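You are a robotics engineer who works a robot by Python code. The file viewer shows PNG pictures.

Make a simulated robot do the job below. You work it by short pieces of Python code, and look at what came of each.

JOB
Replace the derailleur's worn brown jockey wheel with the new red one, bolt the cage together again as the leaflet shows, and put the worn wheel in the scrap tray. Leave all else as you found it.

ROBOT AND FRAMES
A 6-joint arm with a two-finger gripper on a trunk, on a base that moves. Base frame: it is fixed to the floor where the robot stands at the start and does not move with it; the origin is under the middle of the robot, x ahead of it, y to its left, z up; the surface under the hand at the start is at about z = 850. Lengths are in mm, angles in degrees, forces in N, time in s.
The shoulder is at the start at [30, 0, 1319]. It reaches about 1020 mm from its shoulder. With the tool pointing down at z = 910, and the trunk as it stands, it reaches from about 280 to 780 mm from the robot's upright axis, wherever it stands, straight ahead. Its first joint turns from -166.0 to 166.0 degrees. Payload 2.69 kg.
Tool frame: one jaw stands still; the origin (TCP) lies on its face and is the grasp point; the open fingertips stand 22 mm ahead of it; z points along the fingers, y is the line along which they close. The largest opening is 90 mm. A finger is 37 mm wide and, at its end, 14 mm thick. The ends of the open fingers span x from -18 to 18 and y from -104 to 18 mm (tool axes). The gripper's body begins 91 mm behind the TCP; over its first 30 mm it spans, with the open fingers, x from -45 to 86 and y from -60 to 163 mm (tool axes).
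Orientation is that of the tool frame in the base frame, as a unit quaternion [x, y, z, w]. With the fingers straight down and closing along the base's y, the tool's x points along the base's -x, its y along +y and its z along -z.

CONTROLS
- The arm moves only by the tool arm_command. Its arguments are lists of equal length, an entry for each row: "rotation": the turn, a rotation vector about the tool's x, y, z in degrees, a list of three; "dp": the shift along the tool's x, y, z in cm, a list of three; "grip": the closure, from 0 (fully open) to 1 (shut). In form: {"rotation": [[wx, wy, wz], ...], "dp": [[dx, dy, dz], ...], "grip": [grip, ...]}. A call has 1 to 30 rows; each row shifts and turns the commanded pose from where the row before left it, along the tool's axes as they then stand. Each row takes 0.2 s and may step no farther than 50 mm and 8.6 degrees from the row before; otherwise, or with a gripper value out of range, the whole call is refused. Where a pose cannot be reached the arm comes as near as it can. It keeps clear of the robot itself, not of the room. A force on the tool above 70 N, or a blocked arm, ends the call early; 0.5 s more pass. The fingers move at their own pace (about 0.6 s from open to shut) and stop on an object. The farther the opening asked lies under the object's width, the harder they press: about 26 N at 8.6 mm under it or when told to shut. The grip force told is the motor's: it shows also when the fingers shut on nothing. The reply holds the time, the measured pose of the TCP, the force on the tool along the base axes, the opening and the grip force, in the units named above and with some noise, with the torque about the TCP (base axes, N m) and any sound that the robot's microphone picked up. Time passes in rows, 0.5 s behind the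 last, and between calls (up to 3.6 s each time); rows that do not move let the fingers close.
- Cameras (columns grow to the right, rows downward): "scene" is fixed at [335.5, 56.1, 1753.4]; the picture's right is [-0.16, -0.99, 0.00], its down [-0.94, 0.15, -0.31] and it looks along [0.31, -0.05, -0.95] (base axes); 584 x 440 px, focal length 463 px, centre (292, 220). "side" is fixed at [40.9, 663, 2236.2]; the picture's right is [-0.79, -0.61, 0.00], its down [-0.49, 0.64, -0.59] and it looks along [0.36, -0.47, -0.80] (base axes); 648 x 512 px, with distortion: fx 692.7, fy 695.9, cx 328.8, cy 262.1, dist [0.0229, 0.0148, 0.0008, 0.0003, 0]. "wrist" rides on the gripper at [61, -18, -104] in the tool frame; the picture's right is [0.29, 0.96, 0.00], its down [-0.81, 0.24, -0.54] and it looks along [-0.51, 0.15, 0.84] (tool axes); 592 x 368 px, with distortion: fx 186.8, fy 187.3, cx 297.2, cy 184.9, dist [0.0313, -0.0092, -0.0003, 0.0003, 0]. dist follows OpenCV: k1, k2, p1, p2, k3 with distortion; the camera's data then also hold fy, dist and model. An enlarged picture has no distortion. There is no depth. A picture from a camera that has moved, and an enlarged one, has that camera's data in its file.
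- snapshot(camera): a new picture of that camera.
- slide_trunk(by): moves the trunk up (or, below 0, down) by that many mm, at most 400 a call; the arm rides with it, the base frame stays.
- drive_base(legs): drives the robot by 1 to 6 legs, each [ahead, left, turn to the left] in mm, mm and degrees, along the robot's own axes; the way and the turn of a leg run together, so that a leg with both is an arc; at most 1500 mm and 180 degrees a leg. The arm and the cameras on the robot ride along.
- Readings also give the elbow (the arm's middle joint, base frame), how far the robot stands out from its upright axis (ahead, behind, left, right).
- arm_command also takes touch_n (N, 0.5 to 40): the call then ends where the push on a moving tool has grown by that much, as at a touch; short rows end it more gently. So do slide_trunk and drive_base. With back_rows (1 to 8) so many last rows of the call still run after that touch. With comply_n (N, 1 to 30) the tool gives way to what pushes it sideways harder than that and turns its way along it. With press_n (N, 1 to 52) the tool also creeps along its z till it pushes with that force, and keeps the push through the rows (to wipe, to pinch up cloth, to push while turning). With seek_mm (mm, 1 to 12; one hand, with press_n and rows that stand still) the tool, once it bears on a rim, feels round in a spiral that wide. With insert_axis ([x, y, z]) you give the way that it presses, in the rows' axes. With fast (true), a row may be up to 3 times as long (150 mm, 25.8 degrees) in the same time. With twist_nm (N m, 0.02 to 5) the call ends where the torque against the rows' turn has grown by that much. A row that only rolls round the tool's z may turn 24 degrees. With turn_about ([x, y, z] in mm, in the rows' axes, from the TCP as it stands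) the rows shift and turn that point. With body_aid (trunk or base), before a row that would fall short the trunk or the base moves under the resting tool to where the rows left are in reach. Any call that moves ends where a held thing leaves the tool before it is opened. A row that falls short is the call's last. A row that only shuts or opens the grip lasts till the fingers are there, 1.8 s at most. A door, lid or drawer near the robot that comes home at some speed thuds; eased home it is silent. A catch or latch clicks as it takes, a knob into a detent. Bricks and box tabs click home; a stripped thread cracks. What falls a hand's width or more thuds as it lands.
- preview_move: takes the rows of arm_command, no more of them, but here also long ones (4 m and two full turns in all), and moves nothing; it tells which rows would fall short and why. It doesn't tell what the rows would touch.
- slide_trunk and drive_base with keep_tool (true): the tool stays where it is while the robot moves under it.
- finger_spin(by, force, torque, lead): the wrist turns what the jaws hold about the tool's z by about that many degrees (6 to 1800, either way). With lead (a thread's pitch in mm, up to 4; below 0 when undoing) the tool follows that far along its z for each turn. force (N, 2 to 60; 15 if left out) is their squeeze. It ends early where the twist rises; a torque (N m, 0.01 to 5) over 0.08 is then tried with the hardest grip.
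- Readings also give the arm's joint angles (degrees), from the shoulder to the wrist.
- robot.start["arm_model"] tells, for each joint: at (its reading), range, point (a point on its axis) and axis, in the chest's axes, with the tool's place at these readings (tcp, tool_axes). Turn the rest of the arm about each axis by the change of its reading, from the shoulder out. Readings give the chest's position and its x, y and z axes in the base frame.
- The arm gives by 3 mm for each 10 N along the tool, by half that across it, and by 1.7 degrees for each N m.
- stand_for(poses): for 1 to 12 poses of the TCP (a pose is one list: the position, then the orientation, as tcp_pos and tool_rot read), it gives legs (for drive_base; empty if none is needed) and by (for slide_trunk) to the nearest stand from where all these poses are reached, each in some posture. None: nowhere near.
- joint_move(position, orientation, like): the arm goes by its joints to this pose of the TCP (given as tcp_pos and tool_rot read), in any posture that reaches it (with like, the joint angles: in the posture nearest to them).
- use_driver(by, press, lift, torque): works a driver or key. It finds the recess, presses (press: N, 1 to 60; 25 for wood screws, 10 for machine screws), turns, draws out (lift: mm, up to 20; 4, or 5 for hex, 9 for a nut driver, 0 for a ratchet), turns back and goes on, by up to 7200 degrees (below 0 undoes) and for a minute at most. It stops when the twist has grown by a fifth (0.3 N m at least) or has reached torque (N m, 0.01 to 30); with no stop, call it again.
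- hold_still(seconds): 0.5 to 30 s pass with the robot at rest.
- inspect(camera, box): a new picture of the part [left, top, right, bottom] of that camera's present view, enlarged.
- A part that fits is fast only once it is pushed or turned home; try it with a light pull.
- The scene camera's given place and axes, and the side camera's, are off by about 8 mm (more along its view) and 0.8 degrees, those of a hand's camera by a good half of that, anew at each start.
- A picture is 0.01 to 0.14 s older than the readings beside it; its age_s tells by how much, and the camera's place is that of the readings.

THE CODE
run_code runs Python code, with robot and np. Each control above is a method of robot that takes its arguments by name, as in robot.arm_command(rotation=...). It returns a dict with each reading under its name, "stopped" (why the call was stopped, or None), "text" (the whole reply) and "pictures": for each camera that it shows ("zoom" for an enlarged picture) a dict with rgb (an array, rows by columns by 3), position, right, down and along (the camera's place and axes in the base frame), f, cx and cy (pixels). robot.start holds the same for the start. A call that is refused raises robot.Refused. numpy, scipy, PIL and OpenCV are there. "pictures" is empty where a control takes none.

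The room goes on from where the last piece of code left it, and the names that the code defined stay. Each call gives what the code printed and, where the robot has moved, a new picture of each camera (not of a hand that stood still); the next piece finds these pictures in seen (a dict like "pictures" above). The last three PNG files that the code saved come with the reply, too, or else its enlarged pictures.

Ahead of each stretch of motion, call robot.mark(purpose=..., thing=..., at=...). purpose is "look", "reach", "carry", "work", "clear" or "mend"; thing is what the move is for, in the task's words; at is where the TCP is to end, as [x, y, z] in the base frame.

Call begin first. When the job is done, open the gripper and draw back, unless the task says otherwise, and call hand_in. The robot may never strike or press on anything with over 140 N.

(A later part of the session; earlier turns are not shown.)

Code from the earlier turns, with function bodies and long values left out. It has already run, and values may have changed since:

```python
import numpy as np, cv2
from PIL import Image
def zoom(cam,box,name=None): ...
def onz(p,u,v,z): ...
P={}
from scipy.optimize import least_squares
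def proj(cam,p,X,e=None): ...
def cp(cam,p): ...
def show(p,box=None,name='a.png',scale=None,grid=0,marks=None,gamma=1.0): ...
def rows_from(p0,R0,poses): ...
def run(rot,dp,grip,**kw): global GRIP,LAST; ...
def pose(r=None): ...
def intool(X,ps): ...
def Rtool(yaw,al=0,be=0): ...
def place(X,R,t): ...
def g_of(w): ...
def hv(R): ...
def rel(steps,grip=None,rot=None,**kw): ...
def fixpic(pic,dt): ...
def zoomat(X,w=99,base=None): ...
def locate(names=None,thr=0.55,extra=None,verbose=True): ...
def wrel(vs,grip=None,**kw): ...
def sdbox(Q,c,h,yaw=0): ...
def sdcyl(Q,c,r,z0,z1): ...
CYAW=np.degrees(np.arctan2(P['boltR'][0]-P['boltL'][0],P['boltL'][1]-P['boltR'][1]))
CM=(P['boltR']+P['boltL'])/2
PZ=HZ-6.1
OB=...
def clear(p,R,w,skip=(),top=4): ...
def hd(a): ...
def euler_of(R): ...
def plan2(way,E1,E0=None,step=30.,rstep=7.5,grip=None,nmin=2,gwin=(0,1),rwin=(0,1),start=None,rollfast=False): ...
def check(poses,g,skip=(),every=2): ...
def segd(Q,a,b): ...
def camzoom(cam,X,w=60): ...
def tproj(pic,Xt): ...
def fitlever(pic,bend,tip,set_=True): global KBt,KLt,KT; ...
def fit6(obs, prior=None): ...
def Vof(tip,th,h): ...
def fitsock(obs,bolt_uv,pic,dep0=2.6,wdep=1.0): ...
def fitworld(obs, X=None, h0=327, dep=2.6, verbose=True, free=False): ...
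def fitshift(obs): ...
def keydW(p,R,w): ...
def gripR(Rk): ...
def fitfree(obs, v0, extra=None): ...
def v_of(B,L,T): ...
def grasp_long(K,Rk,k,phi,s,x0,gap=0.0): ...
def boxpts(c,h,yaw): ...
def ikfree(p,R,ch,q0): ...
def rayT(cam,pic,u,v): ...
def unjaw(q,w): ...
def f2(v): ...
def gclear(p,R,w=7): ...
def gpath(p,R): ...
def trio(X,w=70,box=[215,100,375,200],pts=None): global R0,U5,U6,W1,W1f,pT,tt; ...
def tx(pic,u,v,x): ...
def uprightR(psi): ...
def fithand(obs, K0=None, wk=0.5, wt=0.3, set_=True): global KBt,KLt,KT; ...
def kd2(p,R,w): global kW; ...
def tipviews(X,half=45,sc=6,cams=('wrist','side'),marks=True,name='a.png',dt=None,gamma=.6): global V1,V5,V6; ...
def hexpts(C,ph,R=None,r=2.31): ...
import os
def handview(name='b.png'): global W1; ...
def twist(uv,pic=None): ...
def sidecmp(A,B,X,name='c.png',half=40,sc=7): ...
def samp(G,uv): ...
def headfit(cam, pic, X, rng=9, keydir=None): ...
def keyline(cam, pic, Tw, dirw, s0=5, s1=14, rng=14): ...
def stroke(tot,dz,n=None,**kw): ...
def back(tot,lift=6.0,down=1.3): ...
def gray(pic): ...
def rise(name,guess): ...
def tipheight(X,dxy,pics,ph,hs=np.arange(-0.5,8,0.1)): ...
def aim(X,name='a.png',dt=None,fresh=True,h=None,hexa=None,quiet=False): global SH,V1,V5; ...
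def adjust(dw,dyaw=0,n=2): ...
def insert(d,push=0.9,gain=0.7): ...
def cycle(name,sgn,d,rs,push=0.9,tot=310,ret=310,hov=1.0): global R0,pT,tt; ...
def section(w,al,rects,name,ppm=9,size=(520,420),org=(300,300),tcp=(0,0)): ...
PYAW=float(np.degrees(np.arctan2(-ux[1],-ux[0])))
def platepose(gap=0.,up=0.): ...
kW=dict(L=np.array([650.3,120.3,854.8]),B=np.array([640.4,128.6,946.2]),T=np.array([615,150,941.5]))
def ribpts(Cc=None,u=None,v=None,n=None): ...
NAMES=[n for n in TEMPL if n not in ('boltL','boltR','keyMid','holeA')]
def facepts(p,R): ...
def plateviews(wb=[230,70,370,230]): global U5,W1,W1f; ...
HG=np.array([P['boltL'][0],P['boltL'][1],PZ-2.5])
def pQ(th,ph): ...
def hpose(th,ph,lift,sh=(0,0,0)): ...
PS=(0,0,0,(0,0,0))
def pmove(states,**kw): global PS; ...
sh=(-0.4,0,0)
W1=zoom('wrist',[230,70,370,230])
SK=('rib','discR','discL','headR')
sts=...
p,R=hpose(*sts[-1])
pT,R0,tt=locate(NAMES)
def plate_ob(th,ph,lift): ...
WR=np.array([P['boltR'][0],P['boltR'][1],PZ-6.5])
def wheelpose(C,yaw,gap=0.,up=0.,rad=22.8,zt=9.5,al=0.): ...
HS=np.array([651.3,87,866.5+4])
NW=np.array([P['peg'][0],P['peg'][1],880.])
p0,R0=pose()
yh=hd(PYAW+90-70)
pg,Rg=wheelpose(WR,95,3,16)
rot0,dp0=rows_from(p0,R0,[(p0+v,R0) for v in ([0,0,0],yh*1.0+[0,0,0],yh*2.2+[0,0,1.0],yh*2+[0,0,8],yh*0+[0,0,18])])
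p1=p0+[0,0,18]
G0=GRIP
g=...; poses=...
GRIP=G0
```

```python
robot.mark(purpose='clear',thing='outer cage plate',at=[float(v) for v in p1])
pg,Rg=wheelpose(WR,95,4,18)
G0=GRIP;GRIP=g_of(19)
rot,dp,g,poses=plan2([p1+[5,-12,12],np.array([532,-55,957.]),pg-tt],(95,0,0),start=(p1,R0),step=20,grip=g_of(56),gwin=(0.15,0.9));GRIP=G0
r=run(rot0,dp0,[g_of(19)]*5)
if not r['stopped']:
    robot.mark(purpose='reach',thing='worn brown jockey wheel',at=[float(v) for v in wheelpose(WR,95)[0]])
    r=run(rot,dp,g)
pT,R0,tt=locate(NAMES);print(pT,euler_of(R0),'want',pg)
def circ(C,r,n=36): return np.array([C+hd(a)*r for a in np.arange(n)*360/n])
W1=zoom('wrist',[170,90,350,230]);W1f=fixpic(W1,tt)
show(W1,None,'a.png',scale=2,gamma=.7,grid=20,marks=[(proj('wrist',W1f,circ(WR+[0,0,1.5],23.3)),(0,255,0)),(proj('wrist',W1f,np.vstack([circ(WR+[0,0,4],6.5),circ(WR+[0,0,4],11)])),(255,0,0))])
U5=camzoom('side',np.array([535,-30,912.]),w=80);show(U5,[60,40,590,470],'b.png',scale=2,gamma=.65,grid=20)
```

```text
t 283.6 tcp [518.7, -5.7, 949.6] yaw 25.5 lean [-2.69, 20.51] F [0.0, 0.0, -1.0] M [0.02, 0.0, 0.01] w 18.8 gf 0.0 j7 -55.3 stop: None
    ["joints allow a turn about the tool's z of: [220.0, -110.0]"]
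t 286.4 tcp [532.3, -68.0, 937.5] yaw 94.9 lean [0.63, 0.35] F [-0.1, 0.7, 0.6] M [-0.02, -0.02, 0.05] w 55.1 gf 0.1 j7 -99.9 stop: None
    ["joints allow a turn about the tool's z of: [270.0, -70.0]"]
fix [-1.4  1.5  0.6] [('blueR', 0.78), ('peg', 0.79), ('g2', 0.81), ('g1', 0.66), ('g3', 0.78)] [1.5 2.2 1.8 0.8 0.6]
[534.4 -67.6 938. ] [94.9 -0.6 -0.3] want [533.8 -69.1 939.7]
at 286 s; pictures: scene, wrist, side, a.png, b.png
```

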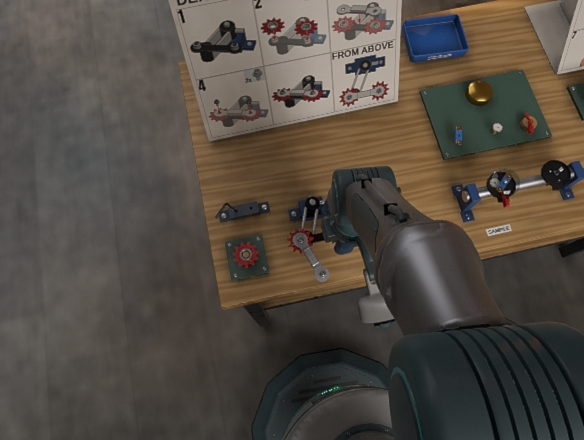

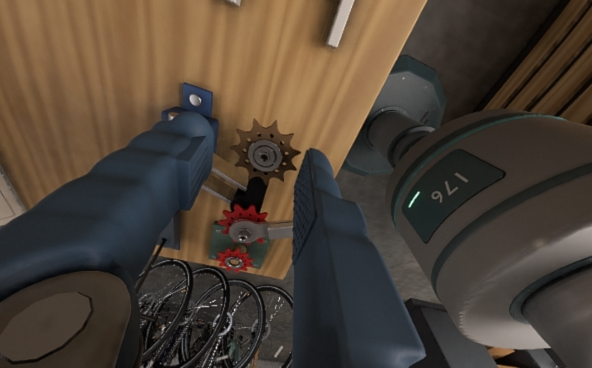

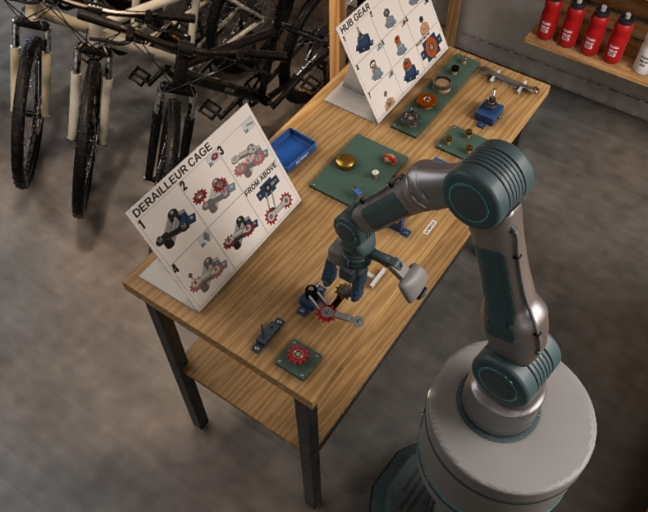

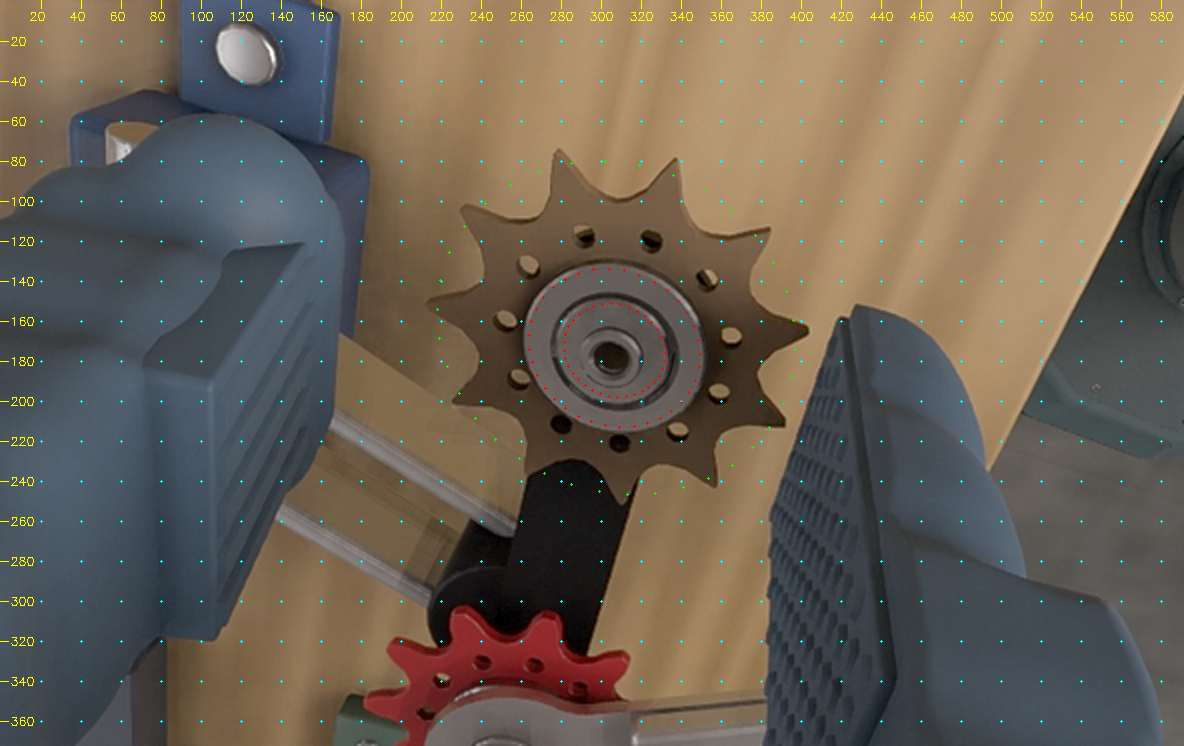

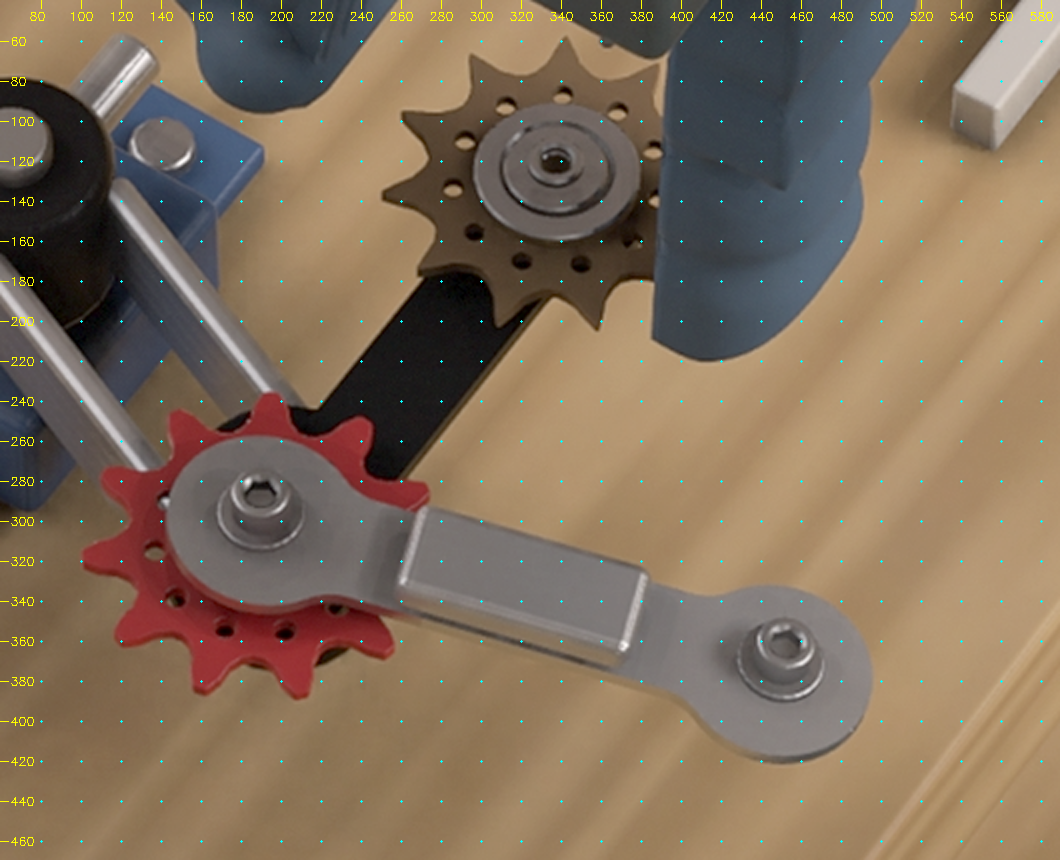

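```python
tips=[(279,74),(338,78),(384,113),(403,164),(391,211),(357,242),(311,250),(226,199),(213,150),(231,102)]
T_=np.array([onz(cp('wrist',W1f),u,v,PZ-5.3) for u,v in tips])
s=least_squares(lambda v:np.linalg.norm(T_[:,:2]-v[:2],axis=1)-v[2],[560,-67,24]);print(s.x,s.fun)
angs=np.degrees(np.arctan2(T_[:,1]-s.x[1],T_[:,0]-s.x[0]));print(np.sort(angs))
POST=np.array([P['boltR'][0],P['boltR'][1],PZ-0.7])
RP5=camzoom('side',P['boltR']+[0,0,5]);RP1=fixpic(zoomat(POST),tt)
ims=[]
for cam,pic in (('wrist',RP1),('side',RP5)):
    u,v=np.round(proj(cam,pic,POST)).astype(int);hf=110 if cam=='wrist' else 62
    show(pic,[u-hf,v-hf,u+hf,v+hf],'tmp.png',scale=3 if cam=='wrist' else 5,grid=20,gamma=.7,marks=[(proj(cam,pic,np.vstack([circ(POST,2.75,18),circ(POST-[0,0,1.8],6.5),circ(POST-[0,0,2],11.5)])),(255,0,0))])
    im=np.array(Image.open('tmp.png'));pad=np.zeros((660,660,3),np.uint8);pad[:im.shape[0],:im.shape[1]]=im;ims.append(pad)
os.remove('tmp.png');Image.fromarray(np.hstack(ims)).save('a.png')
```

```text
[559.8 -67.1  24.9] [-0.1  0.2  0.1 -0.1 -0.2  0.2  0.1  0.  -0.1 -0.1]
[-154.3 -121.1  -89.4  -57.   -23.8    9.2   41.9  107.8  139.7  172.4]
at 286 s; pictures: a.png
```

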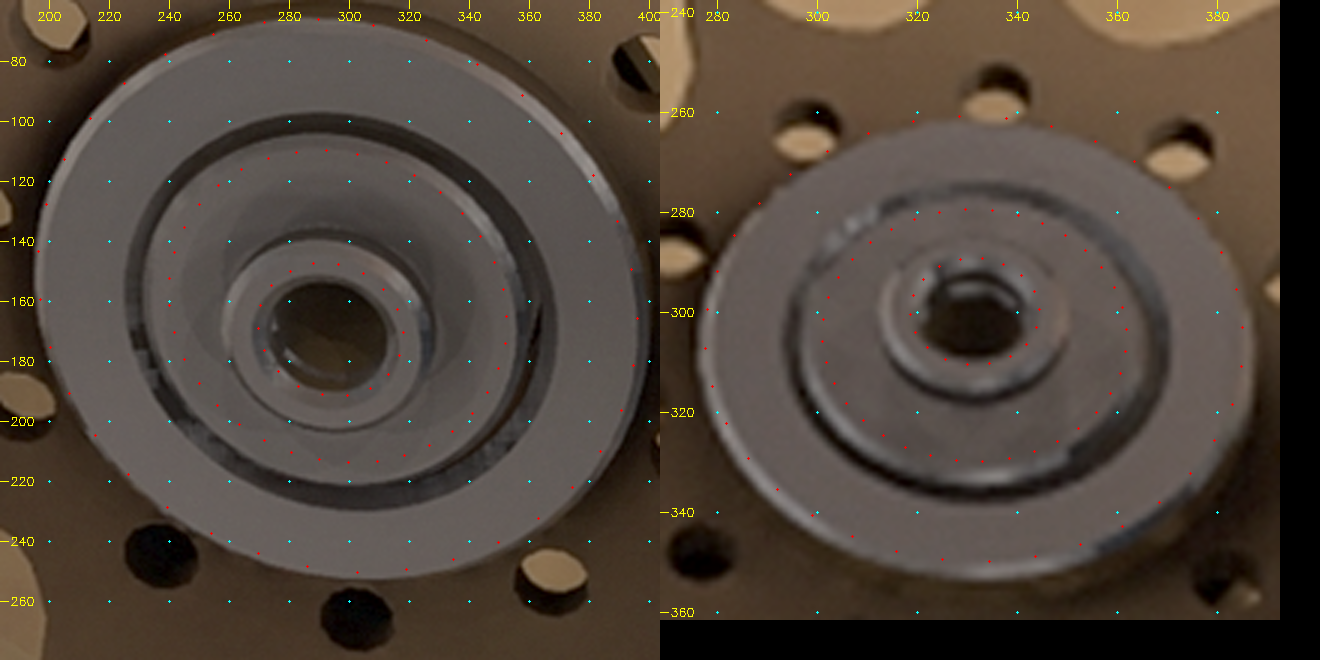

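```python
WR[:2]=[559.8,-66.9]
OB['wheelR']=lambda Q:sdcyl(Q,P['boltR'],25,PZ-8.5,PZ-5);OB['wheelL']=lambda Q:sdcyl(Q,P['boltL'],25,PZ-8.5,PZ-5)
pg,Rg=wheelpose(WR,98,0.4,0,rad=23.9)
rot,dp,g,poses=plan2([np.array([pT[0],pg[1],pg[2]+6])-tt,pg-tt],(98,0,0),step=5)
r=run(rot,dp,g,touch_n=4)
pT,R0,tt=locate(NAMES);print(pT,euler_of(R0),'want',pg,'wheel in tool',intool(WR,(pT,R0)))
if not r['stopped']:
    r=rel([[0,0,0]]*4,grip=g_of(44.5))
    pT,R0,tt=locate(NAMES);print(pT,euler_of(R0),'wheel in tool',intool(WR,(pT,R0)))
W1=zoom('wrist',[190,110,350,230]);W1f=fixpic(W1,tt)
show(W1,None,'a.png',scale=2,gamma=.7,grid=20)
U5=camzoom('side',WR,w=60);show(U5,[60,40,590,470],'b.png',scale=2,gamma=.65,grid=20)
```

```text
t 287.7 tcp [535.4, -70.8, 922.4] yaw 98.1 lean [-0.08, -0.09] F [-0.2, 0.1, -0.3] M [0.01, 0.04, 0.02] w 55.1 gf 0.1 j7 -102.7 stop: None
    ["joints allow a turn about the tool's z of: [270.0, -70.0]"]
fix [-0.2  1.  -1.4] [('blueR', 0.71), ('peg', 0.7), ('g2', 0.76), ('g1', 0.61)] [0.5 2.8 1.1 1.7]
[536.1 -70.8 922.2] [98.2  0.   0. ] want [536.4 -70.2 921.7] wheel in tool [ -0.4 -24.   10. ]
t 288.8 tcp [535.5, -70.8, 922.2] yaw 98.1 lean [-0.08, -0.09] F [0.3, -0.3, -0.3] M [-0.04, -0.01, 0.0] w 48.7 gf 11.5 j7 -102.7 stop: None
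    ['mean force: [0.34, -0.07, 0.1]', "joints allow a turn about the tool's z of: [270.0, -70.0]"]
fix [-0.3  1.  -1.4] [('blueR', 0.74), ('peg', 0.7), ('g2', 0.78), ('g1', 0.62)] [0.6 2.9 1.2 1.5]
[536.2 -70.8 922.1] [98.2  0.   0. ] wheel in tool [ -0.4 -24.    9.8]
at 289 s; pictures: scene, wrist, side, a.png, b.png
```

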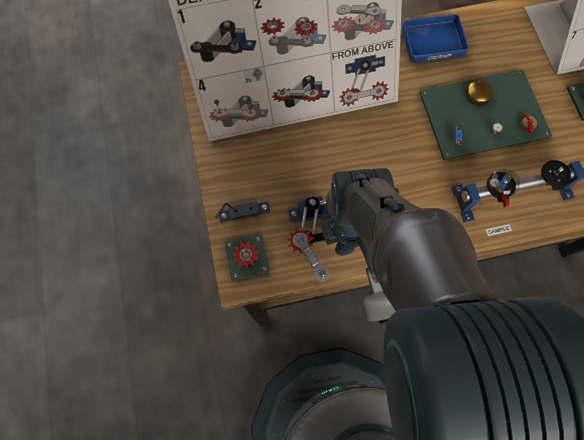

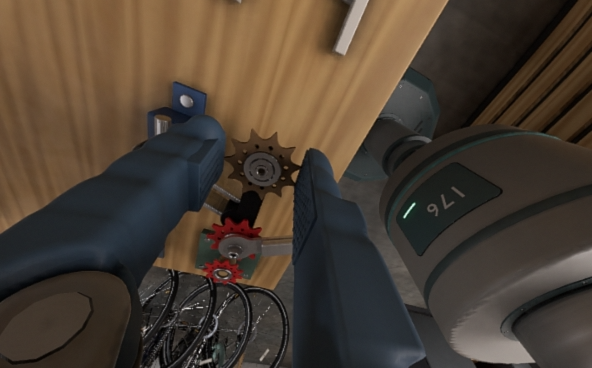

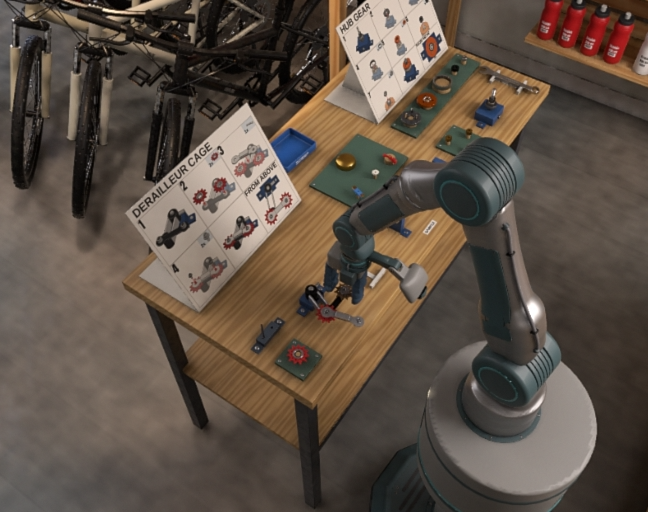

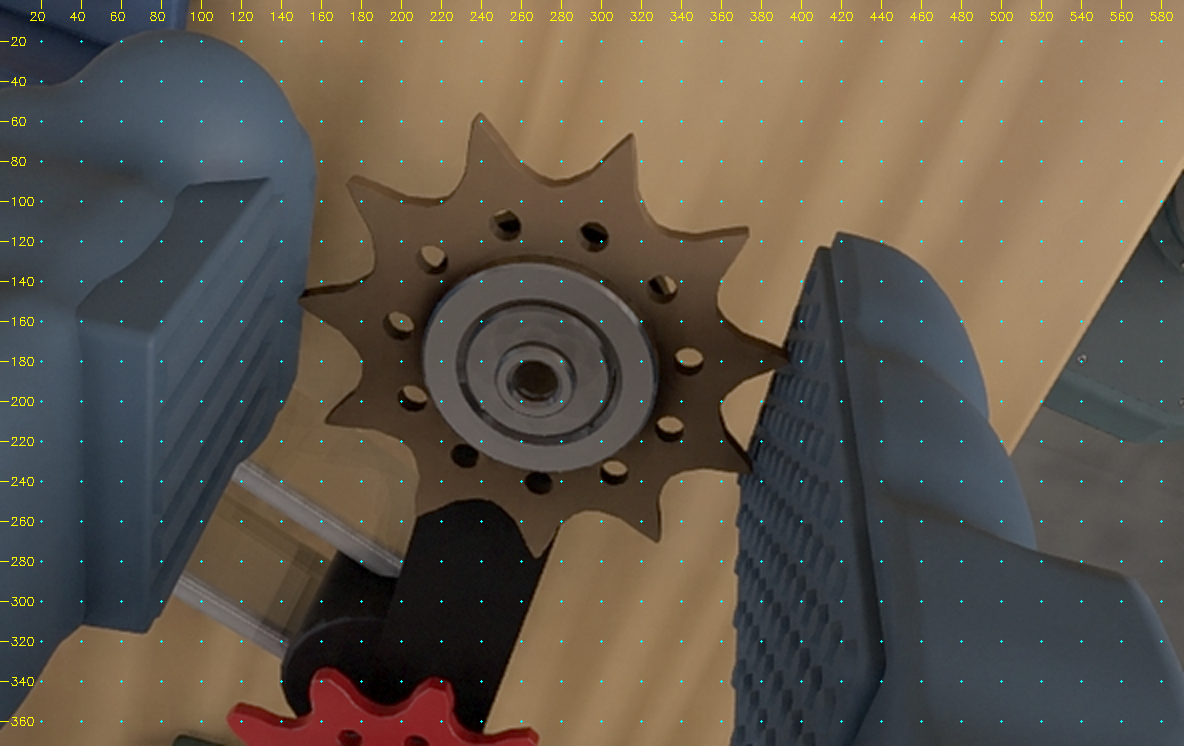

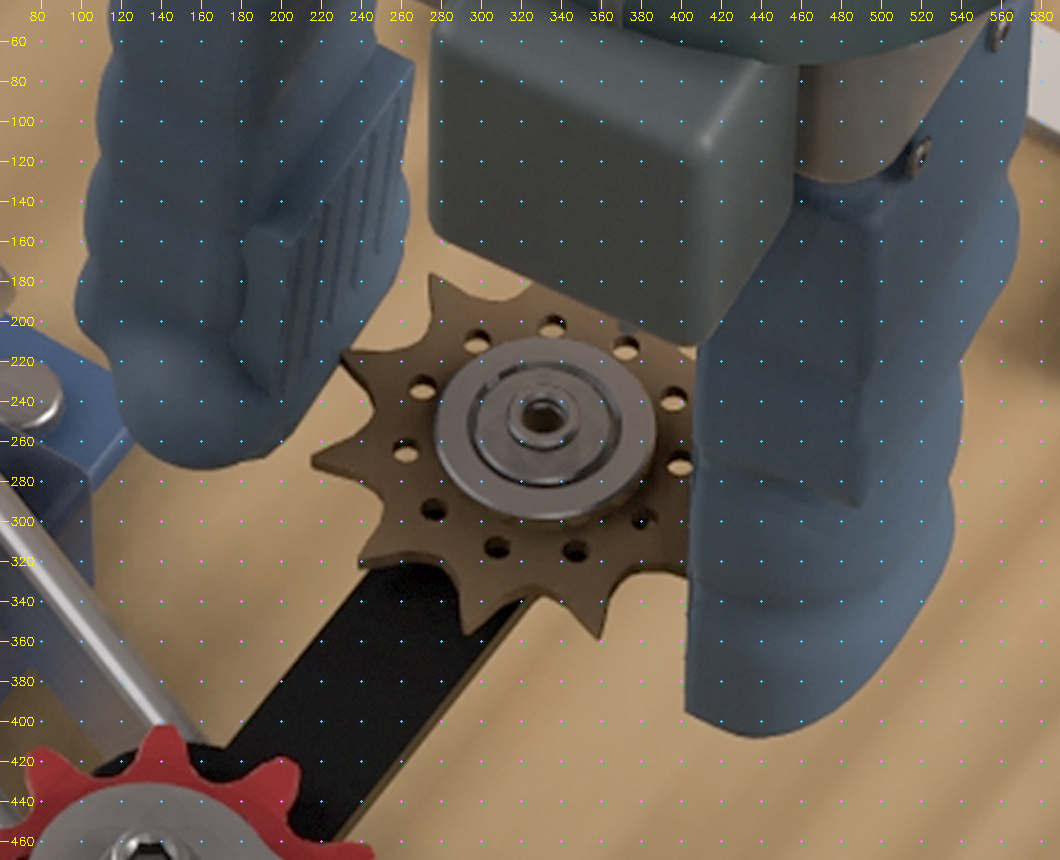

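```python
WT=intool(WR,(pT,R0));W1a=W1
HS=np.array([651.3,86,866.5+4]);pe=place(HS,Rtool(93,0,0),WT)
robot.mark(purpose='carry',thing='worn brown jockey wheel, off its post to a rest on the holder',at=[float(v) for v in pe])
r=wrel([[0,0,2],[0,0,3],[0,0,4],[0,0,5]],touch_n=5)
pT,R0,tt=locate(NAMES);print(pT,euler_of(R0))
W1=zoom('wrist',[190,110,350,230])
Image.fromarray(np.hstack([cv2.resize(q['rgb'][30:320,120:430],None,fx=2,fy=2,interpolation=cv2.INTER_CUBIC) for q in (W1a,W1)])).save('a.png')
```

```text
t 290.1 tcp [536.1, -72.9, 935.3] yaw 98.1 lean [-0.16, -0.01] F [0.1, -0.1, 0.3] M [0.0, 0.0, 0.0] w 48.7 gf 10.9 j7 -102.8 stop: None
    ["joints allow a turn about the tool's z of: [270.0, -70.0]"]
fix [-0.4 -0.2 -2. ] [('blueR', 0.76), ('g2', 0.83), ('g1', 0.67), ('g3', 0.62)] [1.7 1.9 0.5 0.9]
[535.3 -71.7 935.4] [98.1 -0.  -0. ]
at 290 s; pictures: scene, wrist, side, a.png
```

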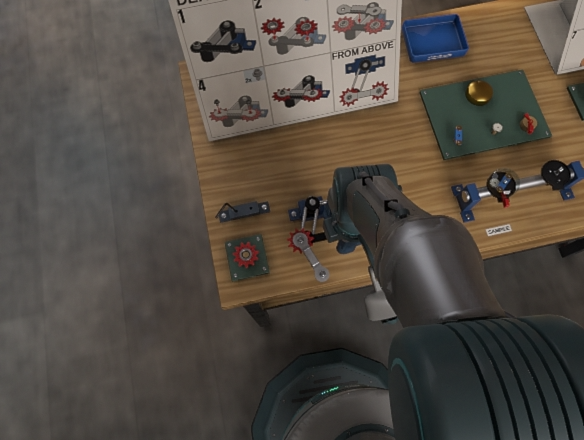

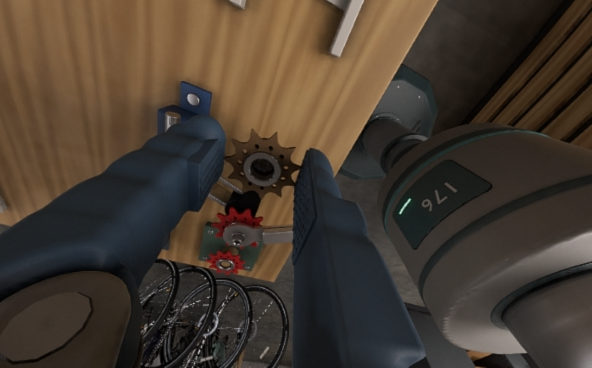

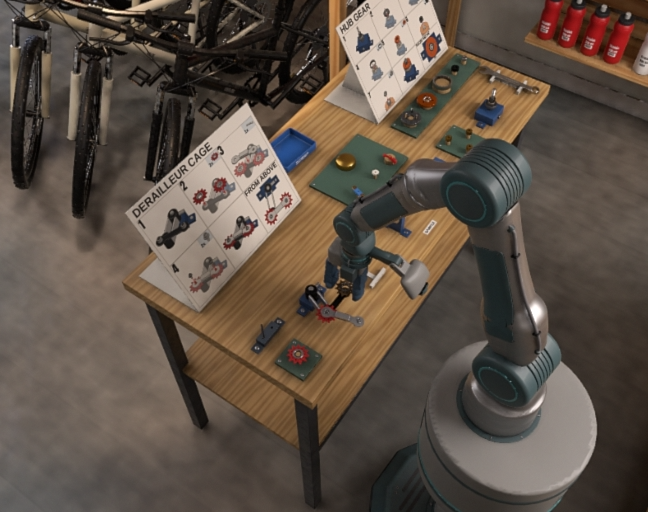

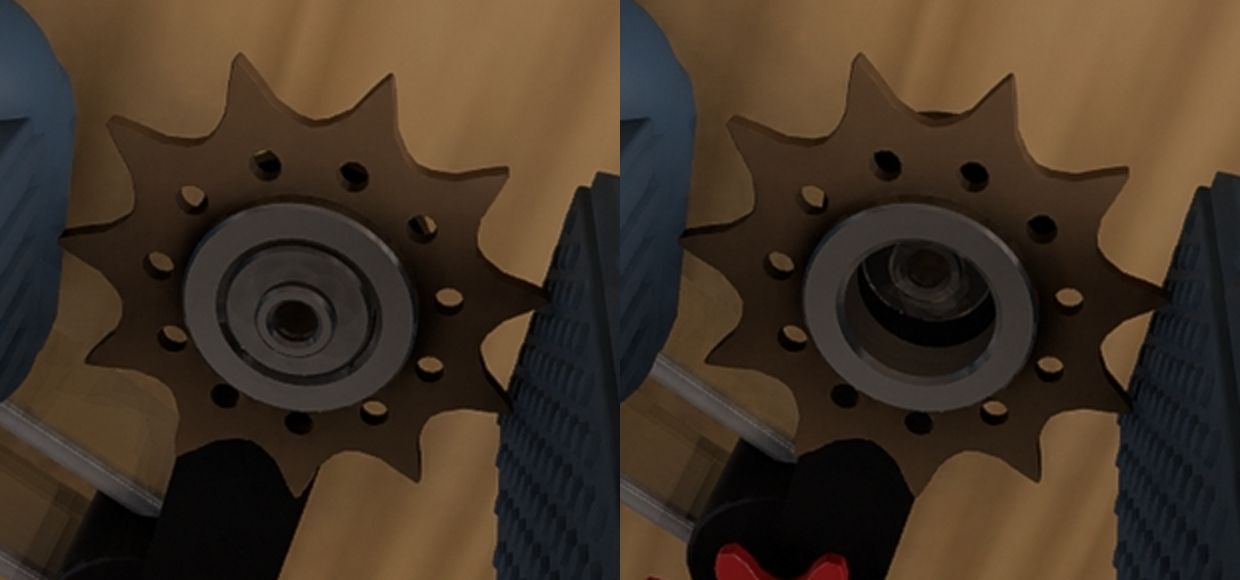

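```python
REFW=dict(W1=W1,W1a=W1a,U5=camzoom('side',WR,w=60))
OBwR=OB.pop('wheelR');OB['postR']=lambda Q:sdcyl(Q,P['boltR'],7.5,PZ-11,PZ-0.7)
def wclear(p,R,WT,skip=()):
    Q=p+R.apply(WT+np.vstack([circ(np.array([0,0,1.5]),25),circ(np.array([0,0,4.]),12),circ(np.array([0,0,-1.5]),25)]))
    return min((round(float(f(Q).min()),1),n) for n,f in OB.items() if n not in skip)
p0,R0=pose()
rot,dp,g,poses=plan2([p0+[6,6,20],np.array([585,-10,958.]),np.array([620,58,930.]),pe-tt+[0,-3,22],pe-tt+[0,-1,6]],(93,0,0),step=26)
print(check(poses,g,every=1),[wclear(p,R,WT) for p,R in poses])
r=run(rot,dp,g)
pT,R0,tt=locate(NAMES);print(pT,euler_of(R0),'wheel',pT+R0.apply(WT),'want',HS)
U5=camzoom('side',HS+[0,15,0],w=80);show(U5,[60,40,590,470],'b.png',scale=2,gamma=.65,grid=20,marks=[(proj('side',U5,circ(pT+R0.apply(WT)+[0,0,4],12)),(0,255,0))])
```

```text
rows 12 clear (12.6, 'fix', 'holder', 11) ik err 0.0 end q [-13.9  32.3 111.4   0.3  36.4 -79.3] min|j6| 36.0 max dq [2.5 2.2 2.6 0.  1.5 3. ]
(12.6, 6.600085813957942e-13) [(20.1, 'postR'), (25.6, 'postR'), (27.1, 'postR'), (29.7, 'plate'), (30.6, 'plate'), (33.3, 'wheelL'), (35.8, 'wheelL'), (44.6, 'wheelL'), (34.5, 'key'), (19.4, 'key'), (12.6, 'key'), (7.9, 'holder')]
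t 293.6 tcp [628.0, 83.3, 887.1] yaw 92.9 lean [-0.24, -0.25] F [-0.2, 0.9, 0.4] M [0.03, 0.01, 0.01] w 48.4 gf 11.6 j7 -78.5 stop: None
    ["joints allow a turn about the tool's z of: [250.0, -90.0]"]
fix [-0.1  2.8 -2.5] [('hldR', 0.61), ('g2', 0.6), ('g3', 0.6)] [0.6 0.6 0.1]
[628.3  85.4 885.3] [92.9  0.3  0.2] wheel [652.2  87.  875.4] want [651.3  86.  870.5]
at 294 s; pictures: scene, wrist, side, b.png
```

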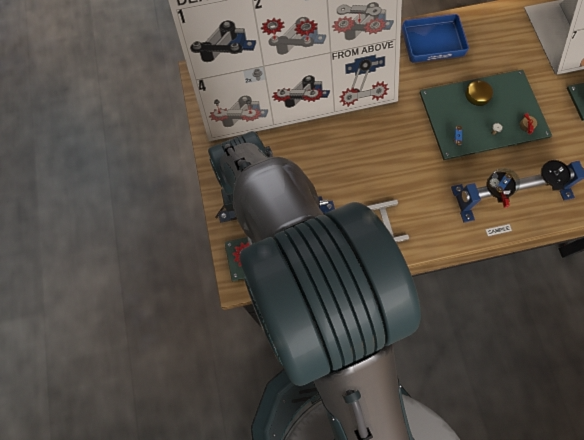

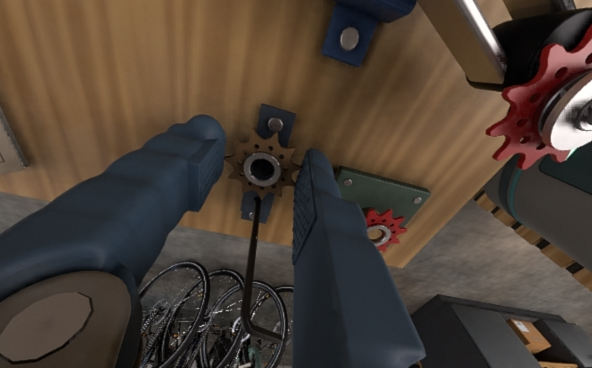

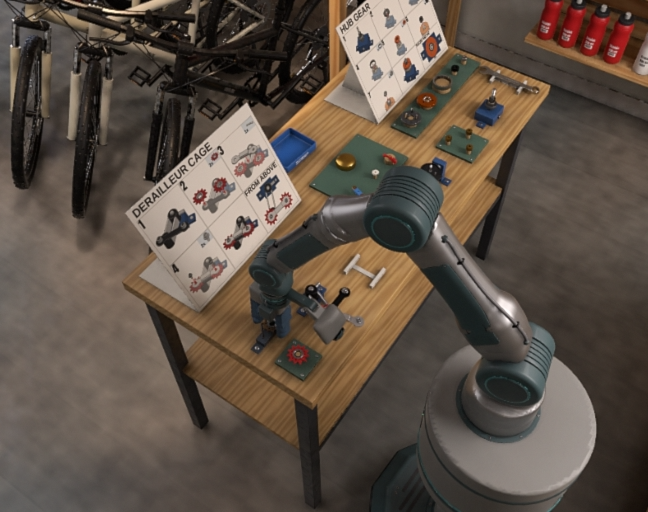

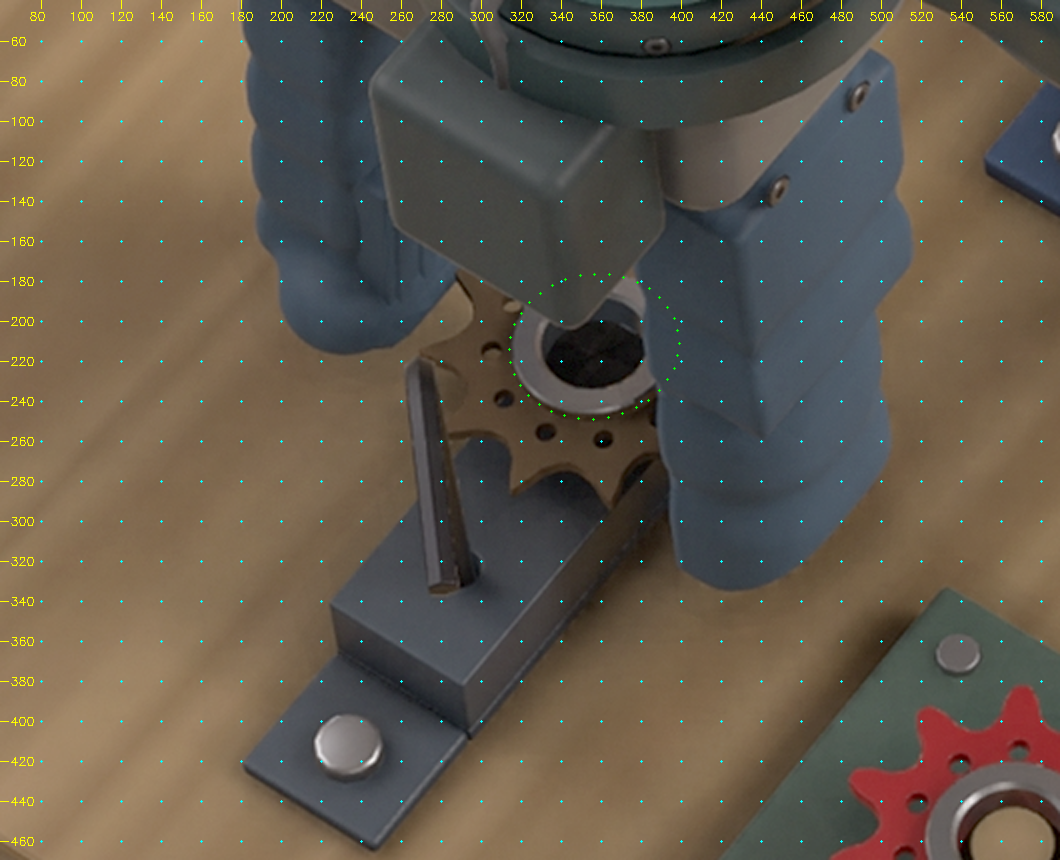

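```python
r=wrel([[-0.5,0,-2],[-0.3,0,-1.5],[0,0,-1],[0,0,-0.7],[0,0,-0.7],[0,0,-0.7]],touch_n=2.5)
pT,R0,tt=locate(NAMES);print(pT,euler_of(R0),'wheel',pT+R0.apply(WT),'want',HS)
N5=camzoom('side',NW,w=50);show(N5,[60,40,590,470],'b.png',scale=2,gamma=.75,grid=20,marks=[(proj('side',N5,np.vstack([circ(NW+[0,0,4],12),circ(NW+[0,0,1.5],25),circ(P['peg'],6.5)])),(0,255,0))])
W1=zoom('wrist',[190,110,350,230])
Image.fromarray(np.hstack([cv2.resize(q['rgb'][30:320,120:430],None,fx=2,fy=2,interpolation=cv2.INTER_CUBIC) for q in (W1a,W1)])).save('a.png')
```

```text
t 295.0 tcp [627.4, 83.4, 880.8] yaw 92.9 lean [-0.24, -0.25] F [1.0, 0.0, -0.4] M [0.01, 0.01, 0.01] w 48.4 gf 10.9 j7 -78.4 stop: None
    ["joints allow a turn about the tool's z of: [250.0, -90.0]"]
fix [-0.7  1.2 -0.7] [('hldR', 0.6), ('g2', 0.59), ('g3', 0.57)] [0.3 0.5 0.2]
[627.7  84.8 879.7] [92.9  0.3  0.2] wheel [651.5  86.4 869.8] want [651.3  86.  870.5]
at 295 s; pictures: scene, wrist, side, b.png, a.png
```

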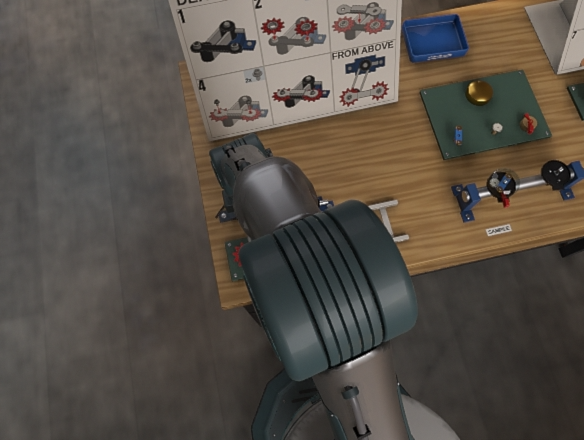

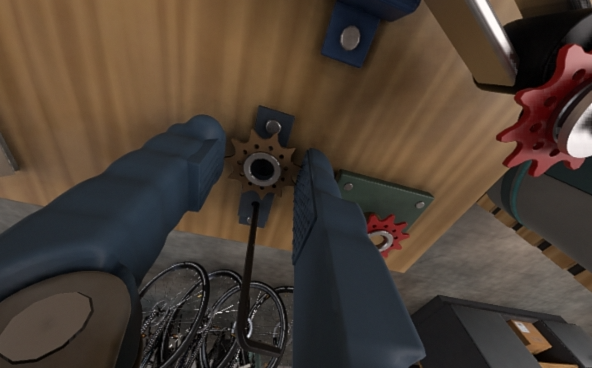

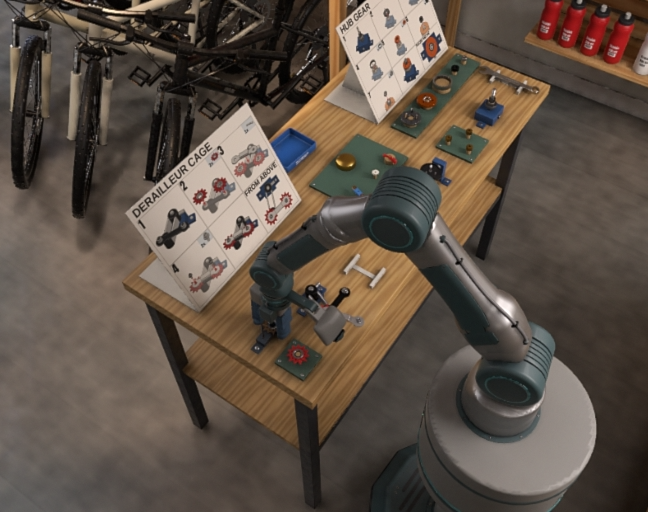

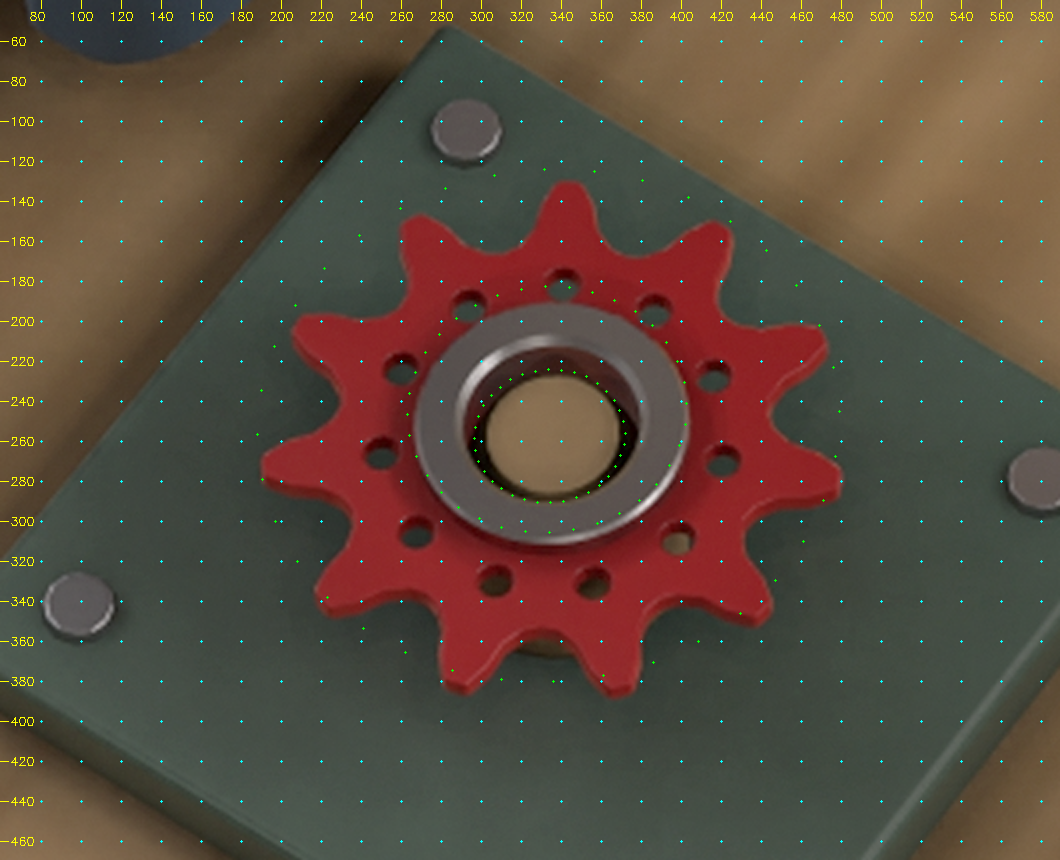

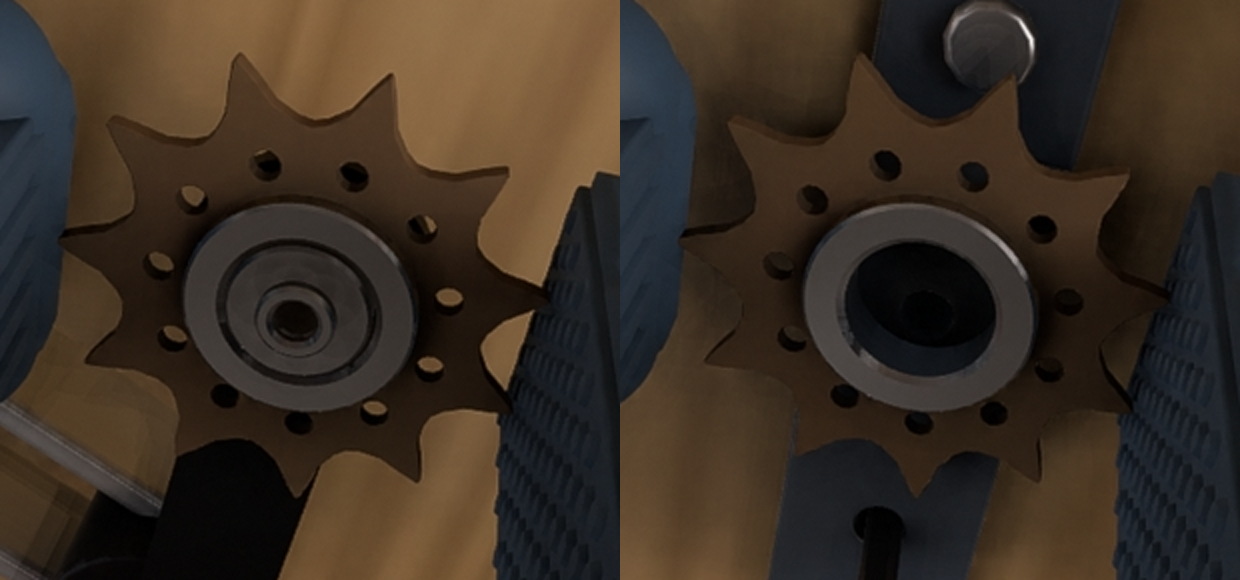

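```python
r=wrel([[0,0,-0.7]]*4,touch_n=2.5)
pT,R0,tt=locate(NAMES);HSW=pT+R0.apply(WT);print(pT,euler_of(R0),'wheel',HSW)
HSP=(pT.copy(),R0)
tipsN=[(343,130),(418,152),(470,208),(480,279),(440,349),(368,386),(290,385),(220,340),(190,273),(207,202),(265,149)]
for z in (878,880):
    T_=np.array([onz(cp('side',N5),u,v,z) for u,v in tipsN])
    s=least_squares(lambda v:np.linalg.norm(T_[:,:2]-v[:2],axis=1)-v[2],[555,113,24]);print(z,s.x,s.fun)
angs=np.degrees(np.arctan2(T_[:,1]-s.x[1],T_[:,0]-s.x[0]));print(np.sort(angs))
Z1=fixpic(zoomat(NW),tt);show(Z1,None,'a.png',scale=2,gamma=.7,grid=20)
```

```text
t 296.0 tcp [627.1, 84.1, 880.0] yaw 92.9 lean [-0.16, -0.17] F [-0.1, 0.4, 0.3] M [0.01, -0.07, 0.01] w 48.4 gf 11.2 j7 -78.5 stop: stopped in row 2: the force on the tool changed by as much as was asked; the commanded pose now lies on the row's line, as far along as the tool got
    ["joints allow a turn about the tool's z of: [250.0, -90.0]", "stopped in row 2: the force on the tool changed by as much as was asked; the commanded pose now lies on the row's line, as far along as the tool got"]
fix [ 0.   2.1 -0.6] [('hldR', 0.59), ('g2', 0.58), ('g3', 0.58)] [0.7 0.3 1. ]
[627.2  84.1 879.5] [92.8  0.2  0.2] wheel [651.1  85.7 869.5]
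878 [554.7 112.8  25.2] [ 0.2 -0.1 -0.2 -0.   0.1  0.1  0.1 -0.3 -0.   0.   0. ]
880 [554.  113.6  25.2] [ 0.2 -0.1 -0.2 -0.   0.1  0.1  0.1 -0.3 -0.   0.   0. ]
[-151.4 -119.   -85.5  -53.7  -21.7   11.1   43.6   76.4  111.1  141.6  173.9]
at 296 s; pictures: scene, wrist, side, a.png
```

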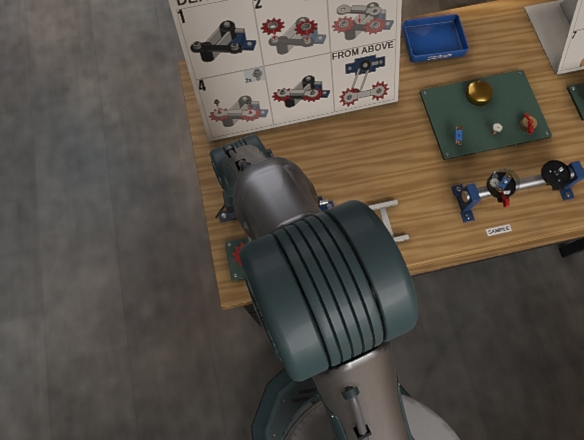

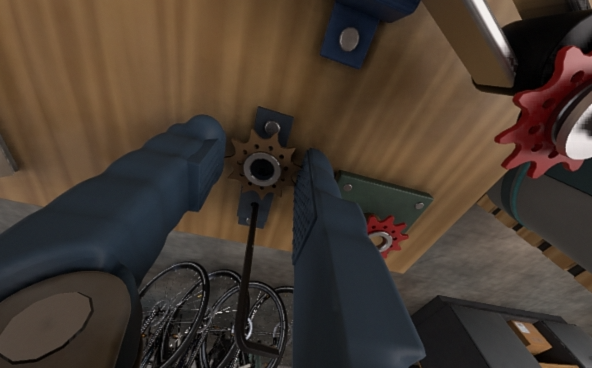

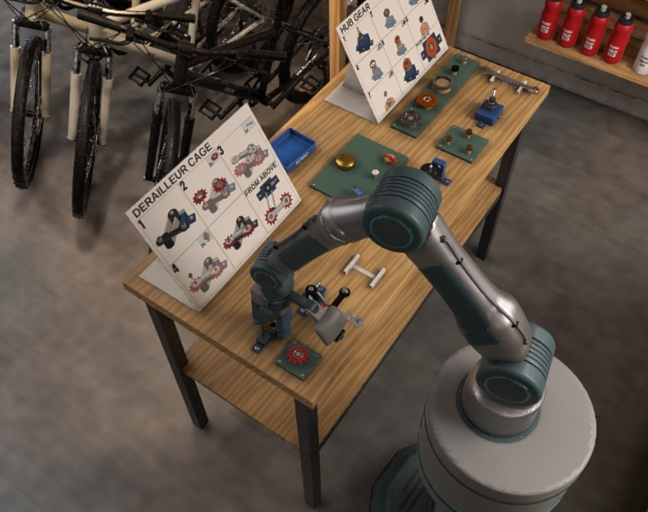

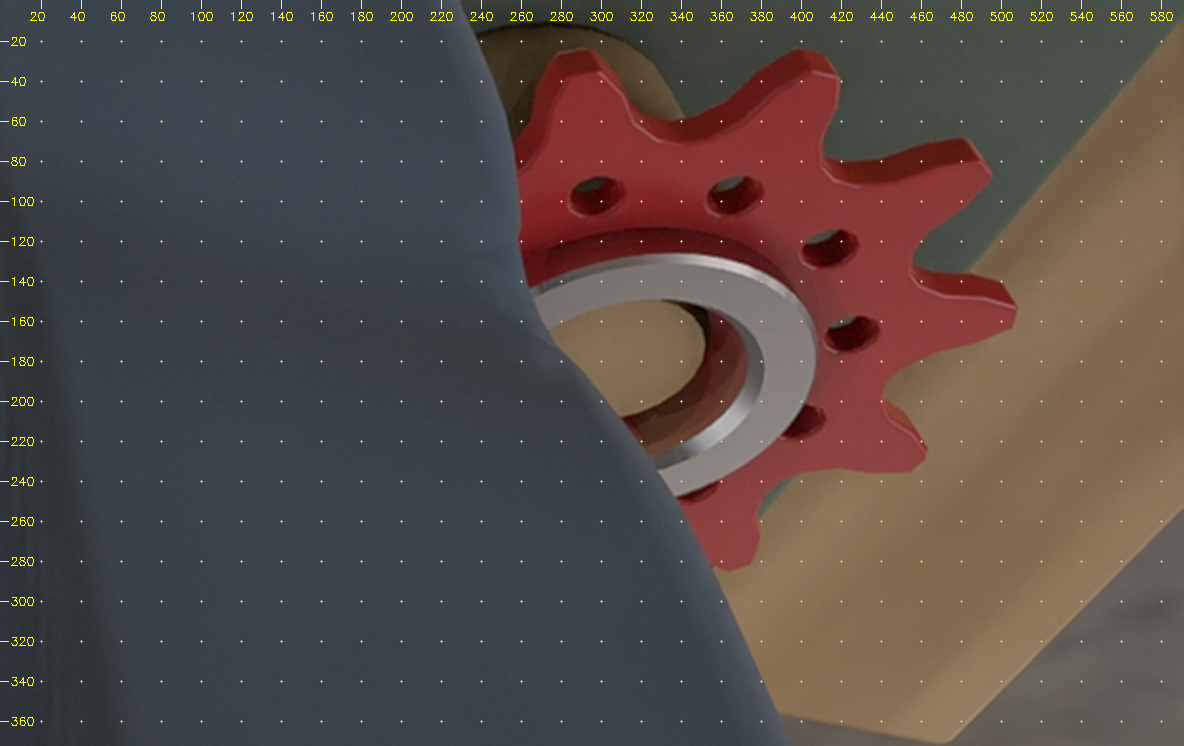

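```python
NW=np.array([554.7,112.8,876.7])
OB['worn']=lambda Q:np.minimum(sdcyl(Q,HSW,25,HSW[2]-1.7,HSW[2]+1.7),sdcyl(Q,HSW,12,866,HSW[2]+4))
OB['newwheel']=lambda Q:np.minimum(sdcyl(Q,NW,25.2,NW[2]-1.7,NW[2]+1.7),sdcyl(Q,NW,12,856,NW[2]+4.5))
kW=dict(L=np.array([650.3,120.3,854.8]),B=np.array([640.4,131,946.2]),T=np.array([617,154,941.5]))
p0,R0=pose();yh=hd(93+90)
rot0,dp0=rows_from(p0,R0,[(p0+v,R0) for v in ([0,0,0],yh*1.0,yh*2.5+[0,0,1.5],yh*3+[0,-1,9])])
p1=p0+yh*3+[0,-1,9];G0=GRIP;GRIP=g_of(57)
pg,Rg=wheelpose(NW,68.3,4,18,rad=24.2)
rot,dp,g,poses=plan2([p1+[-2,-4,22],np.array([590,80,922.]),np.array([548,100,920.]),pg-tt],(68.3,0,0),start=(p1,R0),step=22,rwin=(0.35,1));GRIP=G0
print(check(poses,g,every=1),[clear(p+tt,R,57,top=1)[0] for p,R in poses]);print(clear(*wheelpose(NW,68.3,0.4,0,rad=24.2),57,top=5))
```

```text
rows 8 clear (5.6, 'fix', 'newwheel', 7) ik err 0.0 end q [-22.   22.5 126.1   0.3  31.5 -46.6] min|j6| 32.0 max dq [1.9 2.6 3.5 0.1 1.6 7.4]
(5.6, 1.773140858082354e-11) [(10.4, 'fix', 'worn'), (22.0, 'fix', 'worn'), (25.2, 'fix', 'newwheel'), (21.1, 'fix', 'newwheel'), (17.5, 'fix', 'newwheel'), (16.2, 'fix', 'newwheel'), (11.7, 'fix', 'newwheel'), (5.3, 'fix', 'newwheel')]
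[(0.3, 'fix', 'newwheel'), (5.6, 'fix', 'green'), (6.9, 'mov', 'newwheel'), (12.2, 'fix', 'bench'), (13.7, 'mov', 'green')]
at 296 s; pictures: none, as the robot has not moved
```

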